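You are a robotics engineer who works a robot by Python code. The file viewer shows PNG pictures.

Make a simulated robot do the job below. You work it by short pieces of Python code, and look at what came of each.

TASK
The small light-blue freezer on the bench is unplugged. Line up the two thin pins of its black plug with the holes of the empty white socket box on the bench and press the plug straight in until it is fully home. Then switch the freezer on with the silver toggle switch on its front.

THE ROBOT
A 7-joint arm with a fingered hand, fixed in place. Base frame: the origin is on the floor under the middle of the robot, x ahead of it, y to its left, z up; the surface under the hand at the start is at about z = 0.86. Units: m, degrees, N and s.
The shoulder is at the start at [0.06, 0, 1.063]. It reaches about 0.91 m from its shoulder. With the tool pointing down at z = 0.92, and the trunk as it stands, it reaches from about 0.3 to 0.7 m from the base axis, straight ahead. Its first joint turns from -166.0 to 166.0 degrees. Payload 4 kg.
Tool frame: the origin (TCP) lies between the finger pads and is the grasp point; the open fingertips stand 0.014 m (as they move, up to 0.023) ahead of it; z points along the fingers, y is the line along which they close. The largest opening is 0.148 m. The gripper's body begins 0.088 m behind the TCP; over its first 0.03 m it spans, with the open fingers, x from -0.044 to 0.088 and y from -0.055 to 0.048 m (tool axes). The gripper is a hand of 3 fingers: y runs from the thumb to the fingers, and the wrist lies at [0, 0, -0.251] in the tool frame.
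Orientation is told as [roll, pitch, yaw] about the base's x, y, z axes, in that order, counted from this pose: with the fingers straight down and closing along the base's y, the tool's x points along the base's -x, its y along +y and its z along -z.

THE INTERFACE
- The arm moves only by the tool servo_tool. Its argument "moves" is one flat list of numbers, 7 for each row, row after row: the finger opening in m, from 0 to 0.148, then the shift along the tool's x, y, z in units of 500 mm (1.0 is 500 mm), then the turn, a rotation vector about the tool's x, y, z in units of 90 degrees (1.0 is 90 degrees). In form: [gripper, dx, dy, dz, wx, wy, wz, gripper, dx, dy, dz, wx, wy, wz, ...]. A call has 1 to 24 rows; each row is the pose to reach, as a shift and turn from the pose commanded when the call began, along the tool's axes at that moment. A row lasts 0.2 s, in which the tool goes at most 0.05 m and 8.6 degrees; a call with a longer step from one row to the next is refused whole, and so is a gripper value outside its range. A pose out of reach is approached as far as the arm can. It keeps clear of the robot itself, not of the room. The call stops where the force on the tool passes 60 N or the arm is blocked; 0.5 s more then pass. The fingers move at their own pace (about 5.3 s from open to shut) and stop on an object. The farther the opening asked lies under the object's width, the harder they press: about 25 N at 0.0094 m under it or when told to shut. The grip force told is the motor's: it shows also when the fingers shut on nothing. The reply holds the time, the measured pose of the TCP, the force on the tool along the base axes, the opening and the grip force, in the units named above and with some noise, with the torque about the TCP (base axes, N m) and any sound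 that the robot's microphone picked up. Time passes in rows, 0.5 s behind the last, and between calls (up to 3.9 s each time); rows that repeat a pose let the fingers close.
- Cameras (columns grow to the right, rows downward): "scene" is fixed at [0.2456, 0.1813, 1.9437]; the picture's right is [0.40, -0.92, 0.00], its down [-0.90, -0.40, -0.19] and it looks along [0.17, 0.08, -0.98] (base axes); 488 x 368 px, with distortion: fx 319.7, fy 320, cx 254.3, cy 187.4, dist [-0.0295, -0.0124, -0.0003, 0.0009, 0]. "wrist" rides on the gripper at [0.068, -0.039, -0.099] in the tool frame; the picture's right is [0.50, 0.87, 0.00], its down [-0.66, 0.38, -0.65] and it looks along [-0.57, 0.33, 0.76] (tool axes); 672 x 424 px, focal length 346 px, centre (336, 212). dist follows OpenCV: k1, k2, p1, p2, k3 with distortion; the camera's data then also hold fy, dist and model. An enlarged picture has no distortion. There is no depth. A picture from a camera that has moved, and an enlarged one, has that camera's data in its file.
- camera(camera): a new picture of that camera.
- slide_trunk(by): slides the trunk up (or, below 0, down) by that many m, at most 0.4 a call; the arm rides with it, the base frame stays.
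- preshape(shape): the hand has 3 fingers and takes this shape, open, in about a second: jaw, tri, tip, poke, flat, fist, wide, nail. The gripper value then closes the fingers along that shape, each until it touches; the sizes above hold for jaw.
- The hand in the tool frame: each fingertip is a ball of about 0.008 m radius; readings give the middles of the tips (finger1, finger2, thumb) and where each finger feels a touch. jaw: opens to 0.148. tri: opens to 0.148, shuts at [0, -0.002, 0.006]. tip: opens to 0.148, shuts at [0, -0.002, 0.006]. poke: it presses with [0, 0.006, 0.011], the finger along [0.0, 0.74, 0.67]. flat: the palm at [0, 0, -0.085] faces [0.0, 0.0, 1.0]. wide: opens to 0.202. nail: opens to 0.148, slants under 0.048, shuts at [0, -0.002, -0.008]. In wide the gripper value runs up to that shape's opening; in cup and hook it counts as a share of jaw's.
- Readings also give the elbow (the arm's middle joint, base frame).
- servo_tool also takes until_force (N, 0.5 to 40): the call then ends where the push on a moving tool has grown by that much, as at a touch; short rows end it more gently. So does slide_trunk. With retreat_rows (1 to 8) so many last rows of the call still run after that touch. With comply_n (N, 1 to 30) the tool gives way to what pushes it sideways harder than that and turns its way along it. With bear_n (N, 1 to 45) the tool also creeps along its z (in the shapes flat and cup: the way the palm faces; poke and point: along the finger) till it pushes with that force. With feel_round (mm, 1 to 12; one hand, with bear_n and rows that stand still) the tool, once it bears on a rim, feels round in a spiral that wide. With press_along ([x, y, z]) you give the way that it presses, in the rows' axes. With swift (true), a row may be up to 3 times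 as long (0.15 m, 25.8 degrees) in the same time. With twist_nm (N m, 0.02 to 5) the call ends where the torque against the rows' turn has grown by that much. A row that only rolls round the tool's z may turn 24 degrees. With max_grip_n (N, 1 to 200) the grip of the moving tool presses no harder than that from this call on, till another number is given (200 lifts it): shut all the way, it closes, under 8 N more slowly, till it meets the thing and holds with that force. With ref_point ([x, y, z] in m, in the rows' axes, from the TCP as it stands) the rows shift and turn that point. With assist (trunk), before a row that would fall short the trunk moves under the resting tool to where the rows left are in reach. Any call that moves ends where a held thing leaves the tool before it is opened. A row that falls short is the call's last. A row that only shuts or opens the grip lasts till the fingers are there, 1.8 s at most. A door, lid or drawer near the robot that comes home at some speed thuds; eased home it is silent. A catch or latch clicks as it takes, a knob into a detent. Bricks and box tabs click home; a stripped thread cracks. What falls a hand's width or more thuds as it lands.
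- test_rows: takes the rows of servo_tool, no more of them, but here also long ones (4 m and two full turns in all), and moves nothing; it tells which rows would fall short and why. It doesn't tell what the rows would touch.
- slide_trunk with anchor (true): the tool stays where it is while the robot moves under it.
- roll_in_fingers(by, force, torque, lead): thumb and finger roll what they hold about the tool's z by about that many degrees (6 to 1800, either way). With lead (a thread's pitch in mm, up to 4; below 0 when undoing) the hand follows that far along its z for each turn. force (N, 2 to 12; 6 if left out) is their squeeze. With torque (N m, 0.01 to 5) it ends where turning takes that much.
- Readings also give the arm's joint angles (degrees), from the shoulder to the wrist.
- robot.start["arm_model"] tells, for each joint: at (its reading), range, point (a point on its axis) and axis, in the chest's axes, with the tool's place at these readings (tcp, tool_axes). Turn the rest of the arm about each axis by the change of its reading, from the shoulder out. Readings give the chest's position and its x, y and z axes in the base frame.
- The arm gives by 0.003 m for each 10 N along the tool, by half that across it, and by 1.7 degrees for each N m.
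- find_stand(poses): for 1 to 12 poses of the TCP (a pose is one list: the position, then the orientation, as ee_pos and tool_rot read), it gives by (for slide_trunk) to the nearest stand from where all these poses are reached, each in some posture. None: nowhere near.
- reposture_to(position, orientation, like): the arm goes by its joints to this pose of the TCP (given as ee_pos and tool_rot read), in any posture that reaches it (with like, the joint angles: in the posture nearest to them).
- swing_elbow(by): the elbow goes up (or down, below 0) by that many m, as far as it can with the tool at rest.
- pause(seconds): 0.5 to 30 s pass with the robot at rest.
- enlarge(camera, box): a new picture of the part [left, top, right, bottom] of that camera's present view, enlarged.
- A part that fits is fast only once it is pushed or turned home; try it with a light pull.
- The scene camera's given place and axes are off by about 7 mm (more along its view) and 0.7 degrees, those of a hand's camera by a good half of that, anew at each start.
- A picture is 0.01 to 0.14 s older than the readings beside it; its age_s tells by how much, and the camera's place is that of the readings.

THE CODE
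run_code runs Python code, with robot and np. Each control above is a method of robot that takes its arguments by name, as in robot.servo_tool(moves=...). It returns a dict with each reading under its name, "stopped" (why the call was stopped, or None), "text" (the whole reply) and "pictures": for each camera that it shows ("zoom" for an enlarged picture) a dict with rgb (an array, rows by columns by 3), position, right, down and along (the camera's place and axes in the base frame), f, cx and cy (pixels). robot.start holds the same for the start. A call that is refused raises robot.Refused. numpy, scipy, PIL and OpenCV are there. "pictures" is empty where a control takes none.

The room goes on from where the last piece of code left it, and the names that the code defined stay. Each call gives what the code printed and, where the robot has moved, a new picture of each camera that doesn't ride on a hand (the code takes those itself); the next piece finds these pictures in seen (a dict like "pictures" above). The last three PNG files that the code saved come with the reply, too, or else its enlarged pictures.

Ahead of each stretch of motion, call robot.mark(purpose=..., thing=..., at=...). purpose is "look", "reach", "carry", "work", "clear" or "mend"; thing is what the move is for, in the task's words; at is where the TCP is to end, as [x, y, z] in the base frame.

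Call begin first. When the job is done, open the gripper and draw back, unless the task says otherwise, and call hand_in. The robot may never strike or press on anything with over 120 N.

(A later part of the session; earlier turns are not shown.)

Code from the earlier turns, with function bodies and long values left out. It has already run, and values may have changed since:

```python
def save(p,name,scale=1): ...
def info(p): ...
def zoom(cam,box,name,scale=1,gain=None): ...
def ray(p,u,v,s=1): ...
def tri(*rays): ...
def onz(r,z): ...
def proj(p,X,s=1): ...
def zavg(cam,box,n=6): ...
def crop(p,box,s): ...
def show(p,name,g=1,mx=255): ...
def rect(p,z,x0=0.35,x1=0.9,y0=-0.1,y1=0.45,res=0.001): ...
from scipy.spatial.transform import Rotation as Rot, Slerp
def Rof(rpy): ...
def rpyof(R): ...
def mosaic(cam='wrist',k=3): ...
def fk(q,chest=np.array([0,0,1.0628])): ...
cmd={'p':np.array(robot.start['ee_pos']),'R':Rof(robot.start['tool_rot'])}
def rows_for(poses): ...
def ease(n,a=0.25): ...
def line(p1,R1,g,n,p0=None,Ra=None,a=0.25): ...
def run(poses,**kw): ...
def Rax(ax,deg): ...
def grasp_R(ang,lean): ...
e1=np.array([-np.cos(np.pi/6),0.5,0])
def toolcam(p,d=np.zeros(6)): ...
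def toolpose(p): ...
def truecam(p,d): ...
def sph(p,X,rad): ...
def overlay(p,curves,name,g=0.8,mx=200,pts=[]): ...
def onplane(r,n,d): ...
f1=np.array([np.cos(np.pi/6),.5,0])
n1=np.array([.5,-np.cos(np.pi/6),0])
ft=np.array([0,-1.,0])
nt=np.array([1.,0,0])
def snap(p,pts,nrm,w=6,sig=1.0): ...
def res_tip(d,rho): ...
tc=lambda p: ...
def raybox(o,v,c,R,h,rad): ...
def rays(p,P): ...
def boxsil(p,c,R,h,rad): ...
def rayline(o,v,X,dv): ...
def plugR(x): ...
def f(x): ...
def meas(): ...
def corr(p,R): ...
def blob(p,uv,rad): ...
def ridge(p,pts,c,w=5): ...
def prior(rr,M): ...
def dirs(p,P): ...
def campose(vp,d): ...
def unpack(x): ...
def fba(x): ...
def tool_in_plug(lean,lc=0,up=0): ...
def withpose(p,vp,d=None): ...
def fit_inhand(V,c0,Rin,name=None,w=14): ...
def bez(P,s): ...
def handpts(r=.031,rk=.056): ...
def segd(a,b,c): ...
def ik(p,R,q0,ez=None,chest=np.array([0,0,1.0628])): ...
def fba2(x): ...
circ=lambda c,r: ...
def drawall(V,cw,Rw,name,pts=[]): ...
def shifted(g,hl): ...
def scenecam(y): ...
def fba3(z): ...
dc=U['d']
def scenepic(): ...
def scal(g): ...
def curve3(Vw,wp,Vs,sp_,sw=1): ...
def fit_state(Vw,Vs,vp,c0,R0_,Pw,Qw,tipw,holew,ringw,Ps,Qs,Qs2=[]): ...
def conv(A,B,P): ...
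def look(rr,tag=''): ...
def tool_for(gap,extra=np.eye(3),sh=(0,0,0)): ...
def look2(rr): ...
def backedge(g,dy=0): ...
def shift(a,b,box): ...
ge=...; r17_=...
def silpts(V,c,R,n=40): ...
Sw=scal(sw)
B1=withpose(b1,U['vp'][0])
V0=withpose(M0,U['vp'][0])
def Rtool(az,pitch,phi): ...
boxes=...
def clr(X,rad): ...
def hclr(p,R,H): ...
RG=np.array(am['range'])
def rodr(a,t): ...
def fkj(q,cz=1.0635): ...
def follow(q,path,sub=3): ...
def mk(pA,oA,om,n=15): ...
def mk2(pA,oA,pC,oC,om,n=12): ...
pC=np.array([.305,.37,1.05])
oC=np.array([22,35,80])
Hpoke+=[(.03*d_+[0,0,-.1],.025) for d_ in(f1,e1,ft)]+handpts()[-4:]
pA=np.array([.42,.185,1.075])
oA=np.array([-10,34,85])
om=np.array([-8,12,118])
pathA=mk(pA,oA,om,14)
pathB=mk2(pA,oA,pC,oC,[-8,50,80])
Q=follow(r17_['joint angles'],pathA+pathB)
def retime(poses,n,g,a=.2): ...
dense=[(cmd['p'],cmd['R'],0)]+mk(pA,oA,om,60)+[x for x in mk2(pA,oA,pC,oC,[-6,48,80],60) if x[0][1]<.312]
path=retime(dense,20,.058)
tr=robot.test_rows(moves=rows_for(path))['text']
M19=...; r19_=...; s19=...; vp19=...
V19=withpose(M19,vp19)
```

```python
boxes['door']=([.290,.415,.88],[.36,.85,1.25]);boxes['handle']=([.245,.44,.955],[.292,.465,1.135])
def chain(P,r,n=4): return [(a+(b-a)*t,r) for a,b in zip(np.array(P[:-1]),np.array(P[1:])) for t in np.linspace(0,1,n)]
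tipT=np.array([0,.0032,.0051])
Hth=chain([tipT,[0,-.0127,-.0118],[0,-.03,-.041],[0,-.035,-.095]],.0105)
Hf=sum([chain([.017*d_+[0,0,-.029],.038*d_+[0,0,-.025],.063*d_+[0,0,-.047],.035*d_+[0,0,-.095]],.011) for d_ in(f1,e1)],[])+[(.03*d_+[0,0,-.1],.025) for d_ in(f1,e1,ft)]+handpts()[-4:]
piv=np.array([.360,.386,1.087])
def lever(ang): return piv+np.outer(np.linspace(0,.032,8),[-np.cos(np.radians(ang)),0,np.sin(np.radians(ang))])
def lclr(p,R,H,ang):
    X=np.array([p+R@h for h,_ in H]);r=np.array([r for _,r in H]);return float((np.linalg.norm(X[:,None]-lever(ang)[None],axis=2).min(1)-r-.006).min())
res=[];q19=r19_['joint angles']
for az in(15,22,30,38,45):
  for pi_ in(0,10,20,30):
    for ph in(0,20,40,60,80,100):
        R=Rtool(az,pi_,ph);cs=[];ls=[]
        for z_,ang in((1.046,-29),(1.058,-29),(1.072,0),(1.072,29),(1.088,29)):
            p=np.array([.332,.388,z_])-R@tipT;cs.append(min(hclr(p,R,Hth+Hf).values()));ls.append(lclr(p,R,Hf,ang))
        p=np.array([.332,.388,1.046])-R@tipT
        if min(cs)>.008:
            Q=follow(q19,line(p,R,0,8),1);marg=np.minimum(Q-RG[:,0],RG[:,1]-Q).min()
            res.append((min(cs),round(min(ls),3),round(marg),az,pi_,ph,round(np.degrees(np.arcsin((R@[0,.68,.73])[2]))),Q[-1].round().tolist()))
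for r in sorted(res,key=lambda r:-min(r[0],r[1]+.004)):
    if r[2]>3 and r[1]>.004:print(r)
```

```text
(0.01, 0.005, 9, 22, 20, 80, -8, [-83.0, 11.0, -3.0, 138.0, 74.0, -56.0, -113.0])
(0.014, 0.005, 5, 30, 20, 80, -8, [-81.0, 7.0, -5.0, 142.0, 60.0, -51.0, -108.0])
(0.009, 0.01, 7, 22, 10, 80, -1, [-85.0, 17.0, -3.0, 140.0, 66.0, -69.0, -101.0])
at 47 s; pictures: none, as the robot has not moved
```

```python
RT=Rtool(27,13,80);pT=np.array([.332,.388,1.046])-RT@tipT
cmd['p'],cmd['R']=vp19[0].copy(),vp19[1].copy()
rv=Rot.from_matrix(cmd['R'].T@RT).as_rotvec()
path=[(bez([cmd['p'],[.288,.345,1.05],pT+[-.02,-.012,0],pT],a),cmd['R']@Rot.from_rotvec(rv*a).as_matrix(),0.0) for a in ease(10,.3)]
Q=follow(q19,path)
for (p,R,g),q in zip(path,Q):print(p,q.round(),hclr(p,R,Hth+Hf),round(lclr(p,R,Hth+Hf,-29),3))
for dz,ang in((.012,-29),(.026,0),(.026,29),(.042,29)):print(round(lclr(pT+[0,0,dz],RT,Hf,ang),3),hclr(pT+[0,0,dz],RT,Hth+Hf))
tr=robot.test_rows(moves=rows_for(path+[(pT+[0,0,.045],RT,0)]))['text'];print(tr)
ok=tr.startswith('every') and min(min(hclr(p,R,Hth+Hf).values()) for p,R,_ in path)>.008 and min(lclr(p,R,Hth+Hf,-29) for p,R,_ in path)>.005
if ok:
    robot.mark(purpose='reach',thing='silver toggle switch',at=pT.round(3).tolist())
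    r20_=run(path)
    M20=mosaic();vp20=prior(r20_,M20);print(vp20[0]+vp20[1]@r20_['fingertips'][2])
    V=withpose(crop(M20,[0,0,2016,1272],.6),vp20);overlay(V,[sph(V,[.3334,.386,1.072],.006)],'v.png',.7,200)
    s20=scal(crop(zavg('scene',[160,155,241,216],1),[0,0,488,372],2.2));show(s20,'v0.png',.7,200)
```

```text
[0.2833 0.3113 1.0581] [ -85.   -3.   -1.  134.  115.  -56. -143.] {'body': 0.062, 'door': 0.071, 'handle': 0.094, 'button': 0.053, 'bench': 0.18} 0.066
[0.2848 0.3189 1.0563] [ -85.   -2.   -1.  135.  111.  -55. -140.] {'body': 0.061, 'door': 0.065, 'handle': 0.088, 'button': 0.052, 'bench': 0.177} 0.06
[0.2882 0.3306 1.0538] [ -85.   -0.   -0.  136.  105.  -55. -135.] {'body': 0.058, 'door': 0.055, 'handle': 0.078, 'button': 0.05, 'bench': 0.172} 0.052
[0.2937 0.3435 1.0513] [ -85.    2.   -0.  137.   97.  -55. -128.] {'body': 0.052, 'door': 0.045, 'handle': 0.067, 'button': 0.045, 'bench': 0.166} 0.04
[0.3003 0.3549 1.0494] [ -85.    4.   -1.  138.   89.  -55. -122.] {'body': 0.046, 'door': 0.036, 'handle': 0.057, 'button': 0.04, 'bench': 0.154} 0.029
[0.3079 0.3649 1.048 ] [ -85.    7.   -1.  140.   81.  -56. -115.] {'body': 0.038, 'door': 0.028, 'handle': 0.048, 'button': 0.037, 'bench': 0.141} 0.02
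[0.3161 0.3733 1.0471] [ -84.    9.   -2.  141.   72.  -58. -109.] {'body': 0.03, 'door': 0.022, 'handle': 0.042, 'button': 0.033, 'bench': 0.129} 0.013
[0.3232 0.3791 1.0467] [ -83.   11.   -3.  142.   65.  -60. -104.] {'body': 0.023, 'door': 0.017, 'handle': 0.038, 'button': 0.03, 'bench': 0.119} 0.01
[0.3275 0.382  1.0466] [ -83.   13.   -3.  143.   61.  -62. -102.] {'body': 0.019, 'door': 0.014, 'handle': 0.036, 'button': 0.027, 'bench': 0.114} 0.009
[0.3289 0.3829 1.0466] [ -83.   13.   -4.  143.   60.  -63. -101.] {'body': 0.017, 'door': 0.013, 'handle': 0.036, 'button': 0.026, 'bench': 0.112} 0.009
0.014 {'body': 0.017, 'door': 0.013, 'handle': 0.036, 'button': 0.019, 'bench': 0.124}
0.01 {'body': 0.017, 'door': 0.013, 'handle': 0.036, 'button': 0.016, 'bench': 0.138}
0.008 {'body': 0.017, 'door': 0.013, 'handle': 0.036, 'button': 0.016, 'bench': 0.138}
0.013 {'body': 0.017, 'door': 0.013, 'handle': 0.036, 'button': 0.016, 'bench': 0.154}
every row is in reach
fingertips at the last pose, as now bent (base frame): [[0.294, 0.378, 1.086], [0.304, 0.376, 1.115], [0.331, 0.387, 1.092]]
time_s: 49.6
ee_pos: [0.3301, 0.3838, 1.0461]
tool_rot: [37.2, -73.6, -11.2]
force: [-0.6, 0.2, -0.3]
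moment: [-0.01, 0.0, 0.01]
gripper_width: 0.0004
gripper_force: 0.1
shape: poke
fingertips: [[0.0174, 0.0092, -0.0325], [-0.0169, 0.0103, -0.0338], [-0.0002, -0.0003, 0.0066]]
joint angles: [-85.6, 12.8, -6.8, 142.9, 59.5, -61.8, -100.5]
elbow: [0.0735, 0.1084, 1.3835]
joints allow a turn about the tool's z of: [270.0, -70.0]
trunk travel left (down, up): [-0.499, 0.091]
chest position: [-0.0003, -0.0, 1.0631]
chest axes: [[1.0, 0.0, 0.0], [0.0, 1.0, -0.0001], [0.0, 0.0001, 1.0]]
stopped: None  cmd [0.3289 0.3829 1.0466] [ 36.9488 -73.6515 -11.091 ]
pose sd [0. 0. 0.] [0. 0. 0.]
[0.3354 0.3866 1.0453]
at 50 s; pictures: scene, v.png, v0.png
```

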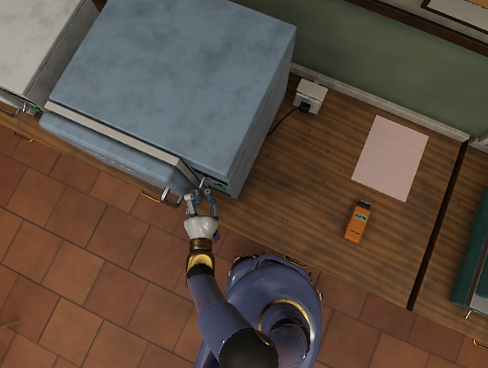

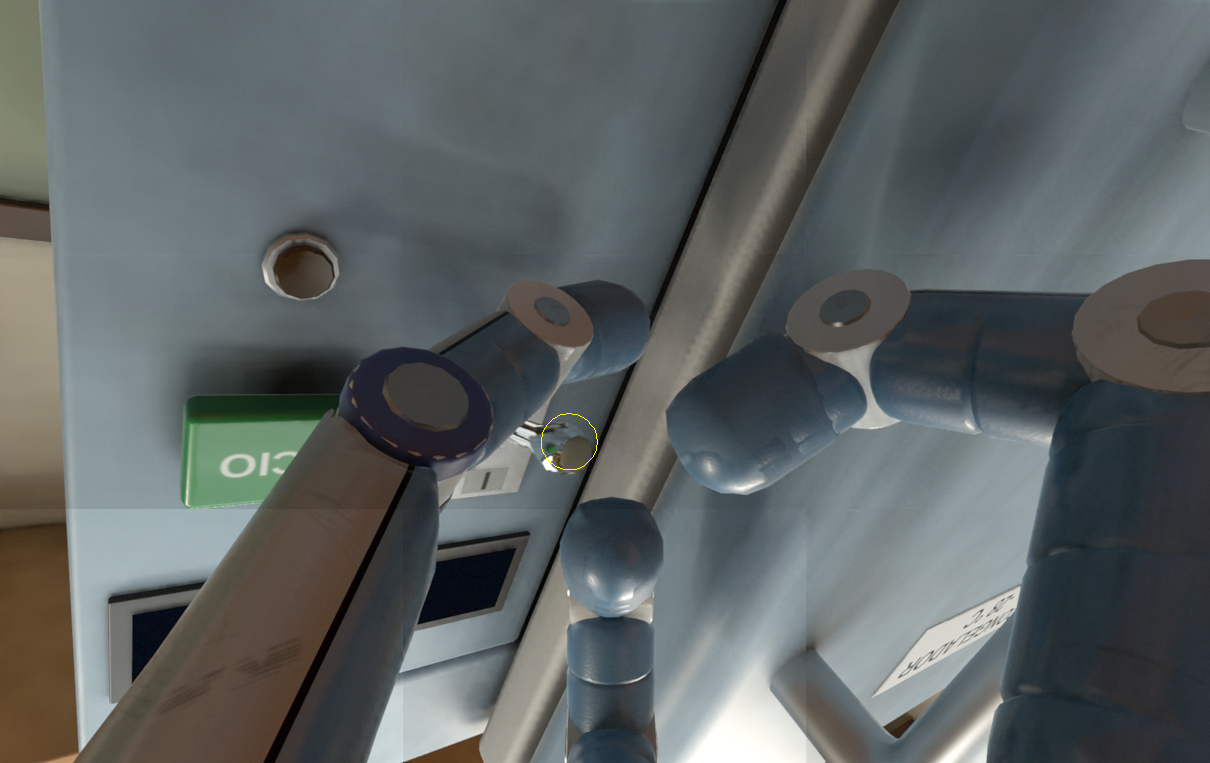

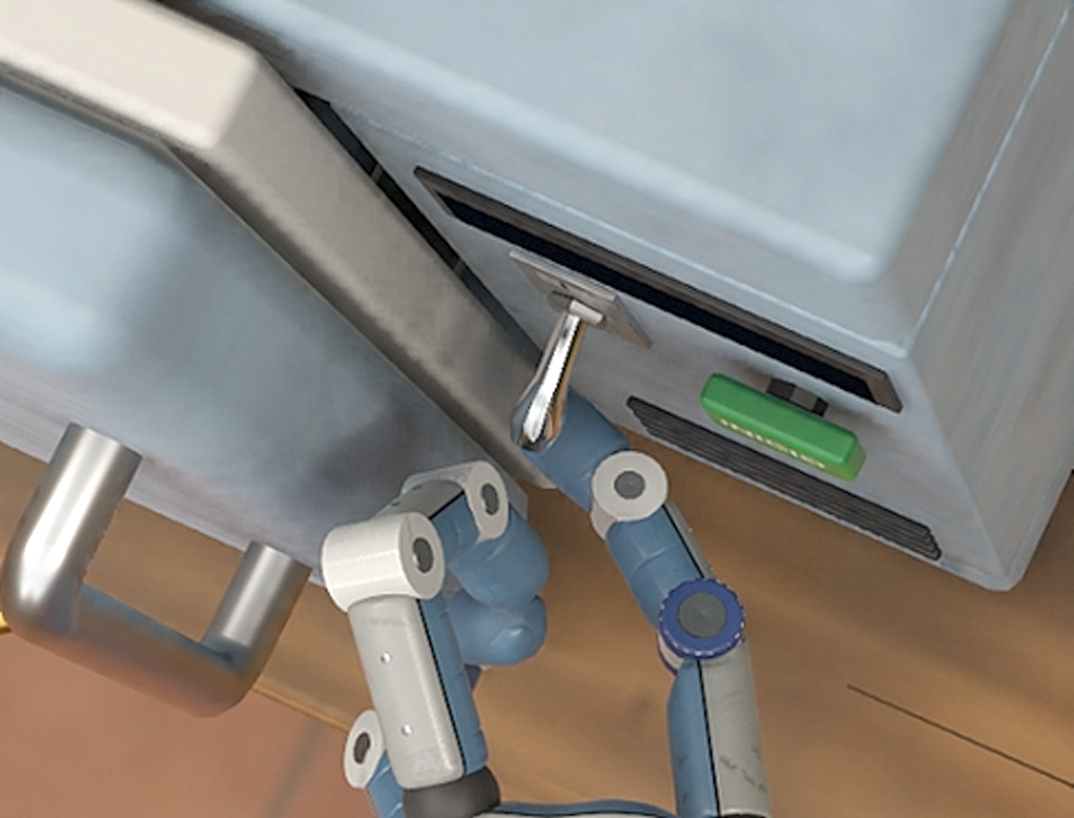

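```python
p0=cmd['p'].copy()
path=[(p0+np.array([-.002,.002,0])*min(i/2,1)+[0,0,.0044*i],RT,0.0) for i in range(1,10)]
robot.mark(purpose='work',thing='silver toggle switch',at=path[-1][0].round(3).tolist())
r21_=run(path,until_force=12)
M21=mosaic();vp21=prior(r21_,M21);print(vp21[0]+vp21[1]@r21_['fingertips'][2])
V=withpose(crop(M21,[0,0,2016,1272],.6),vp21);overlay(V,[sph(V,[.3334,.386,1.102],.006)],'v.png',.7,200)
s21=scal(crop(zavg('scene',[160,155,241,216],1),[0,0,488,372],2.2));show(s21,'v0.png',.7,200)
```

```text
time_s: 52.6
ee_pos: [0.3256, 0.3851, 1.0852]
tool_rot: [37.2, -73.5, -11.1]
force: [-1.5, -0.7, -0.4]
moment: [0.03, 0.03, -0.02]
gripper_width: 0.0004
gripper_force: 0.1
shape: poke
fingertips: [[0.0174, 0.0092, -0.0325], [-0.0169, 0.0103, -0.0338], [-0.0002, -0.0003, 0.0066]]
touch: [-, -, [-0.006, -0.0005, 0.0044]]
joint angles: [-85.9, 5.7, -6.2, 141.3, 64.4, -58.7, -109.8]
elbow: [0.0685, 0.0688, 1.3938]
joints allow a turn about the tool's z of: [280.0, -60.0]
trunk travel left (down, up): [-0.499, 0.091]
chest position: [-0.0004, 0.0001, 1.0631]
chest axes: [[1.0, 0.0, 0.0001], [0.0, 1.0, -0.0002], [-0.0001, 0.0002, 1.0]]
heard: click
stopped: None  cmd [0.3269 0.3849 1.0862] [ 36.9488 -73.6515 -11.091 ]
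pose sd [0. 0. 0.] [0. 0. 0.]
[0.3315 0.3871 1.0845]
at 53 s; pictures: scene, v.png, v0.png
```

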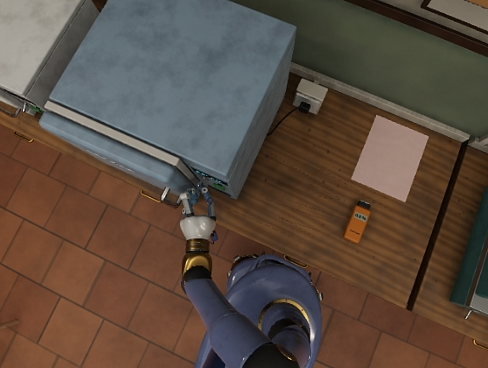

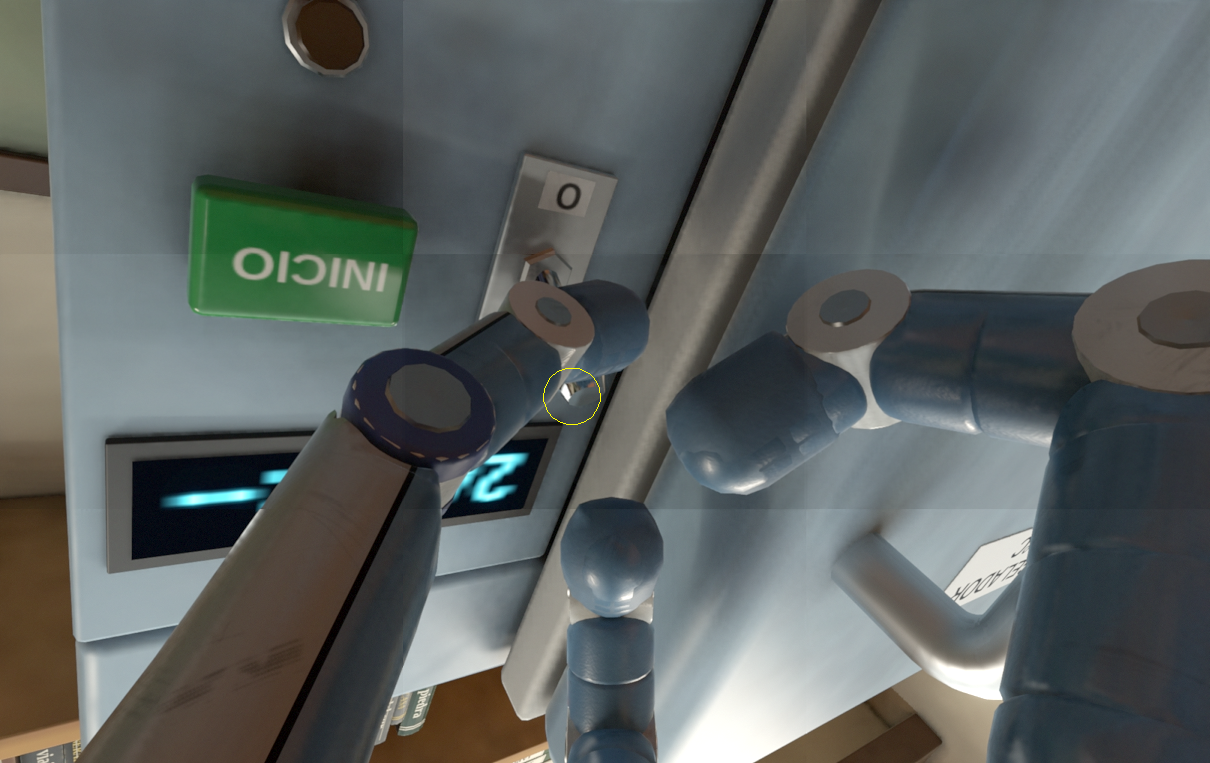

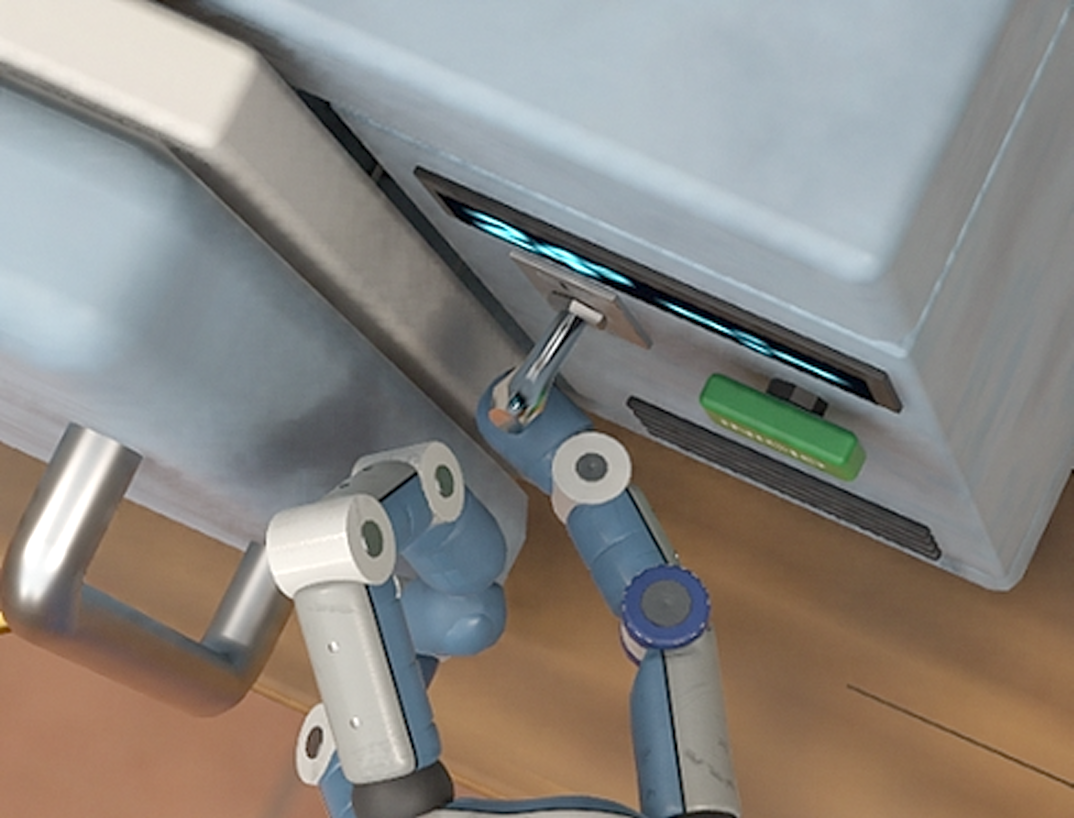

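```python
p0=cmd['p'].copy();pE=np.array([.245,.295,1.085]);RE=Rtool(8,42,78);rv=Rot.from_matrix(cmd['R'].T@RE).as_rotvec()
path=[(bez([p0,p0+[-.025,-.018,-.008],pE+[.015,.03,0],pE],a),cmd['R']@Rot.from_rotvec(rv*a).as_matrix(),0.0) for a in ease(9,.3)]
Q=follow(r21_['joint angles'],path)
for (p,R,g),q in zip(path,Q):print(p,q.round(),hclr(p,R,Hth+Hf),round(lclr(p,R,Hth+Hf,24),3))
print('open hand',hclr(pE,RE,handpts(.082,.07)))
tr=robot.test_rows(moves=rows_for(path))['text'];print(tr)
if tr.startswith('every') and min(min(hclr(p,R,Hth+Hf).values()) for p,R,_ in path)>.008 and min(hclr(pE,RE,handpts(.082,.07)).values())>.03:
    robot.mark(purpose='clear',thing='silver toggle switch',at=pE.tolist())
    r22_=run(path)
    r23_=robot.preshape(shape='jaw');print(r23_['text'])
    M23=mosaic();show(crop(M23,[0,0,2016,1272],.6),'v.png',.7,200)
    gf=scenepic();print('plug shift',shift(ge,gf,(350,340,610,600)))
    s23=crop(zavg('scene',[160,155,241,216],1),[0,0,488,372],1.5)
    show({'rgb':np.hstack([s23['rgb'],gf['rgb'][120:678,200:830]])},'v0.png',.7,200)
```

```text
[0.3246 0.3832 1.0855] [ -86.    6.   -6.  141.   66.  -58. -111.] {'body': 0.022, 'door': 0.013, 'handle': 0.035, 'button': 0.02, 'bench': 0.153} -0.001
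[0.3174 0.3776 1.084 ] [ -87.    4.   -5.  140.   72.  -57. -114.] {'body': 0.029, 'door': 0.02, 'handle': 0.039, 'button': 0.025, 'bench': 0.158} 0.003
[0.3045 0.3664 1.0826] [ -88.    2.   -4.  139.   82.  -57. -120.] {'body': 0.042, 'door': 0.03, 'handle': 0.048, 'button': 0.032, 'bench': 0.17} 0.016
[0.2896 0.3521 1.0824] [ -89.   -1.   -3.  138.   92.  -57. -127.] {'body': 0.056, 'door': 0.044, 'handle': 0.062, 'button': 0.044, 'bench': 0.185} 0.035
[0.2749 0.3365 1.083 ] [ -91.   -4.   -2.  137.  102.  -58. -133.] {'body': 0.071, 'door': 0.06, 'handle': 0.078, 'button': 0.059, 'bench': 0.201} 0.055
[0.2615 0.3203 1.084 ] [ -91.   -6.   -1.  136.  111.  -60. -138.] {'body': 0.084, 'door': 0.075, 'handle': 0.094, 'button': 0.072, 'bench': 0.207} 0.075
[0.2513 0.306  1.0848] [ -92.   -8.   -1.  134.  119.  -62. -143.] {'body': 0.094, 'door': 0.088, 'handle': 0.107, 'button': 0.083, 'bench': 0.211} 0.091
[0.2464 0.2977 1.085 ] [ -92.   -9.   -2.  134.  123.  -63. -145.] {'body': 0.099, 'door': 0.095, 'handle': 0.114, 'button': 0.089, 'bench': 0.211} 0.098
[0.245 0.295 1.085] [ -92.  -10.   -2.  133.  124.  -63. -146.] {'body': 0.1, 'door': 0.098, 'handle': 0.117, 'button': 0.09, 'bench': 0.211} 0.1
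open hand {'body': 0.053, 'door': 0.072, 'handle': 0.096, 'button': 0.059, 'bench': 0.175}
every row is in reach
fingertips at the last pose, as now bent (base frame): [[0.209, 0.302, 1.097], [0.232, 0.299, 1.122], [0.249, 0.295, 1.082]]
time_s: 55.5
ee_pos: [0.2455, 0.2938, 1.0837]
tool_rot: [13.5, -46.8, -9.9]
force: [-0.4, 0.3, 0.8]
moment: [-0.01, -0.02, 0.0]
gripper_width: 0.0004
gripper_force: 0.0
shape: poke
fingertips: [[0.0174, 0.0092, -0.0325], [-0.0169, 0.0103, -0.0338], [-0.0002, -0.0003, 0.0066]]
joint angles: [-90.7, -10.0, -0.7, 133.7, 123.7, -62.7, -145.6]
elbow: [0.0604, -0.0228, 1.401]
joints allow a turn about the tool's z of: [320.0, -20.0]
trunk travel left (down, up): [-0.499, 0.091]
chest position: [-0.0003, 0.0001, 1.0631]
chest axes: [[1.0, 0.0, 0.0], [0.0, 1.0, -0.0002], [0.0, 0.0002, 1.0]]
stopped: None  cmd [0.245 0.295 1.085] [ 13.0022 -46.6276  -9.623 ]
time_s: 56.4
ee_pos: [0.2455, 0.2937, 1.0837]
tool_rot: [13.5, -46.8, -9.8]
force: [0.5, -1.0, -0.3]
moment: [0.04, 0.03, 0.01]
gripper_width: 0.1467
gripper_force: 0.0
shape: jaw
fingertips: [[0.0701, 0.0407, 0.0063], [-0.0702, 0.041, 0.0055], [0.0006, -0.0813, 0.007]]
joint angles: [-90.7, -10.1, -0.7, 133.7, 123.7, -62.7, -145.6]
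elbow: [0.0604, -0.0228, 1.401]
trunk travel left (down, up): [-0.499, 0.091]
chest position: [-0.0003, -0.0, 1.0631]
chest axes: [[1.0, 0.0, 0.0], [0.0, 1.0, -0.0001], [0.0, 0.0001, 1.0]]
pose sd [0. 0. 0.] [0. 0. 0.]
plug shift (np.int64(0), np.int64(0), np.float32(0.9974536))
at 56 s; pictures: scene, v.png, v0.png
```

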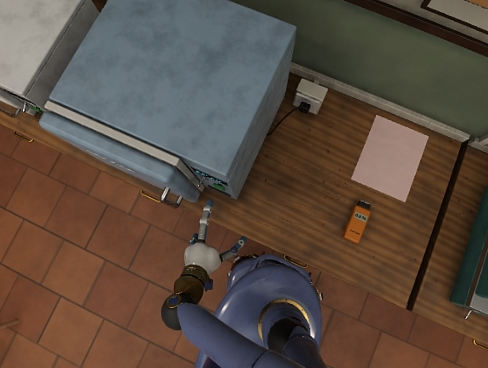

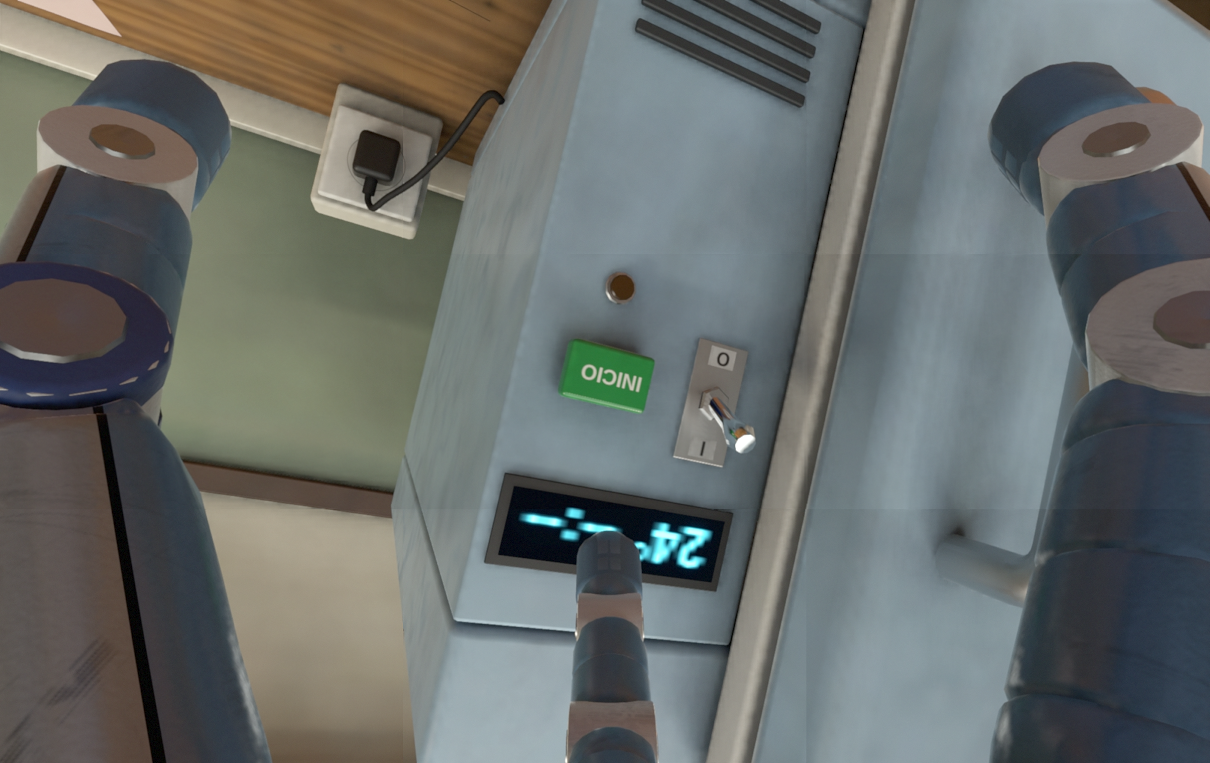

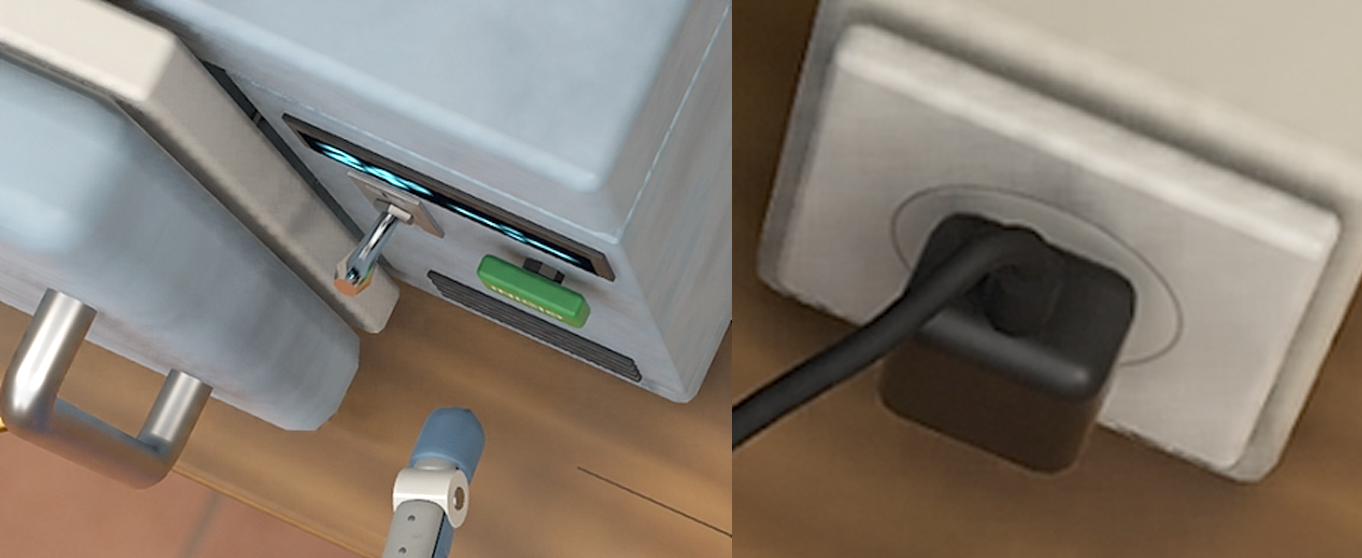

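Request:
hand_in()

```text
Handed in.
```

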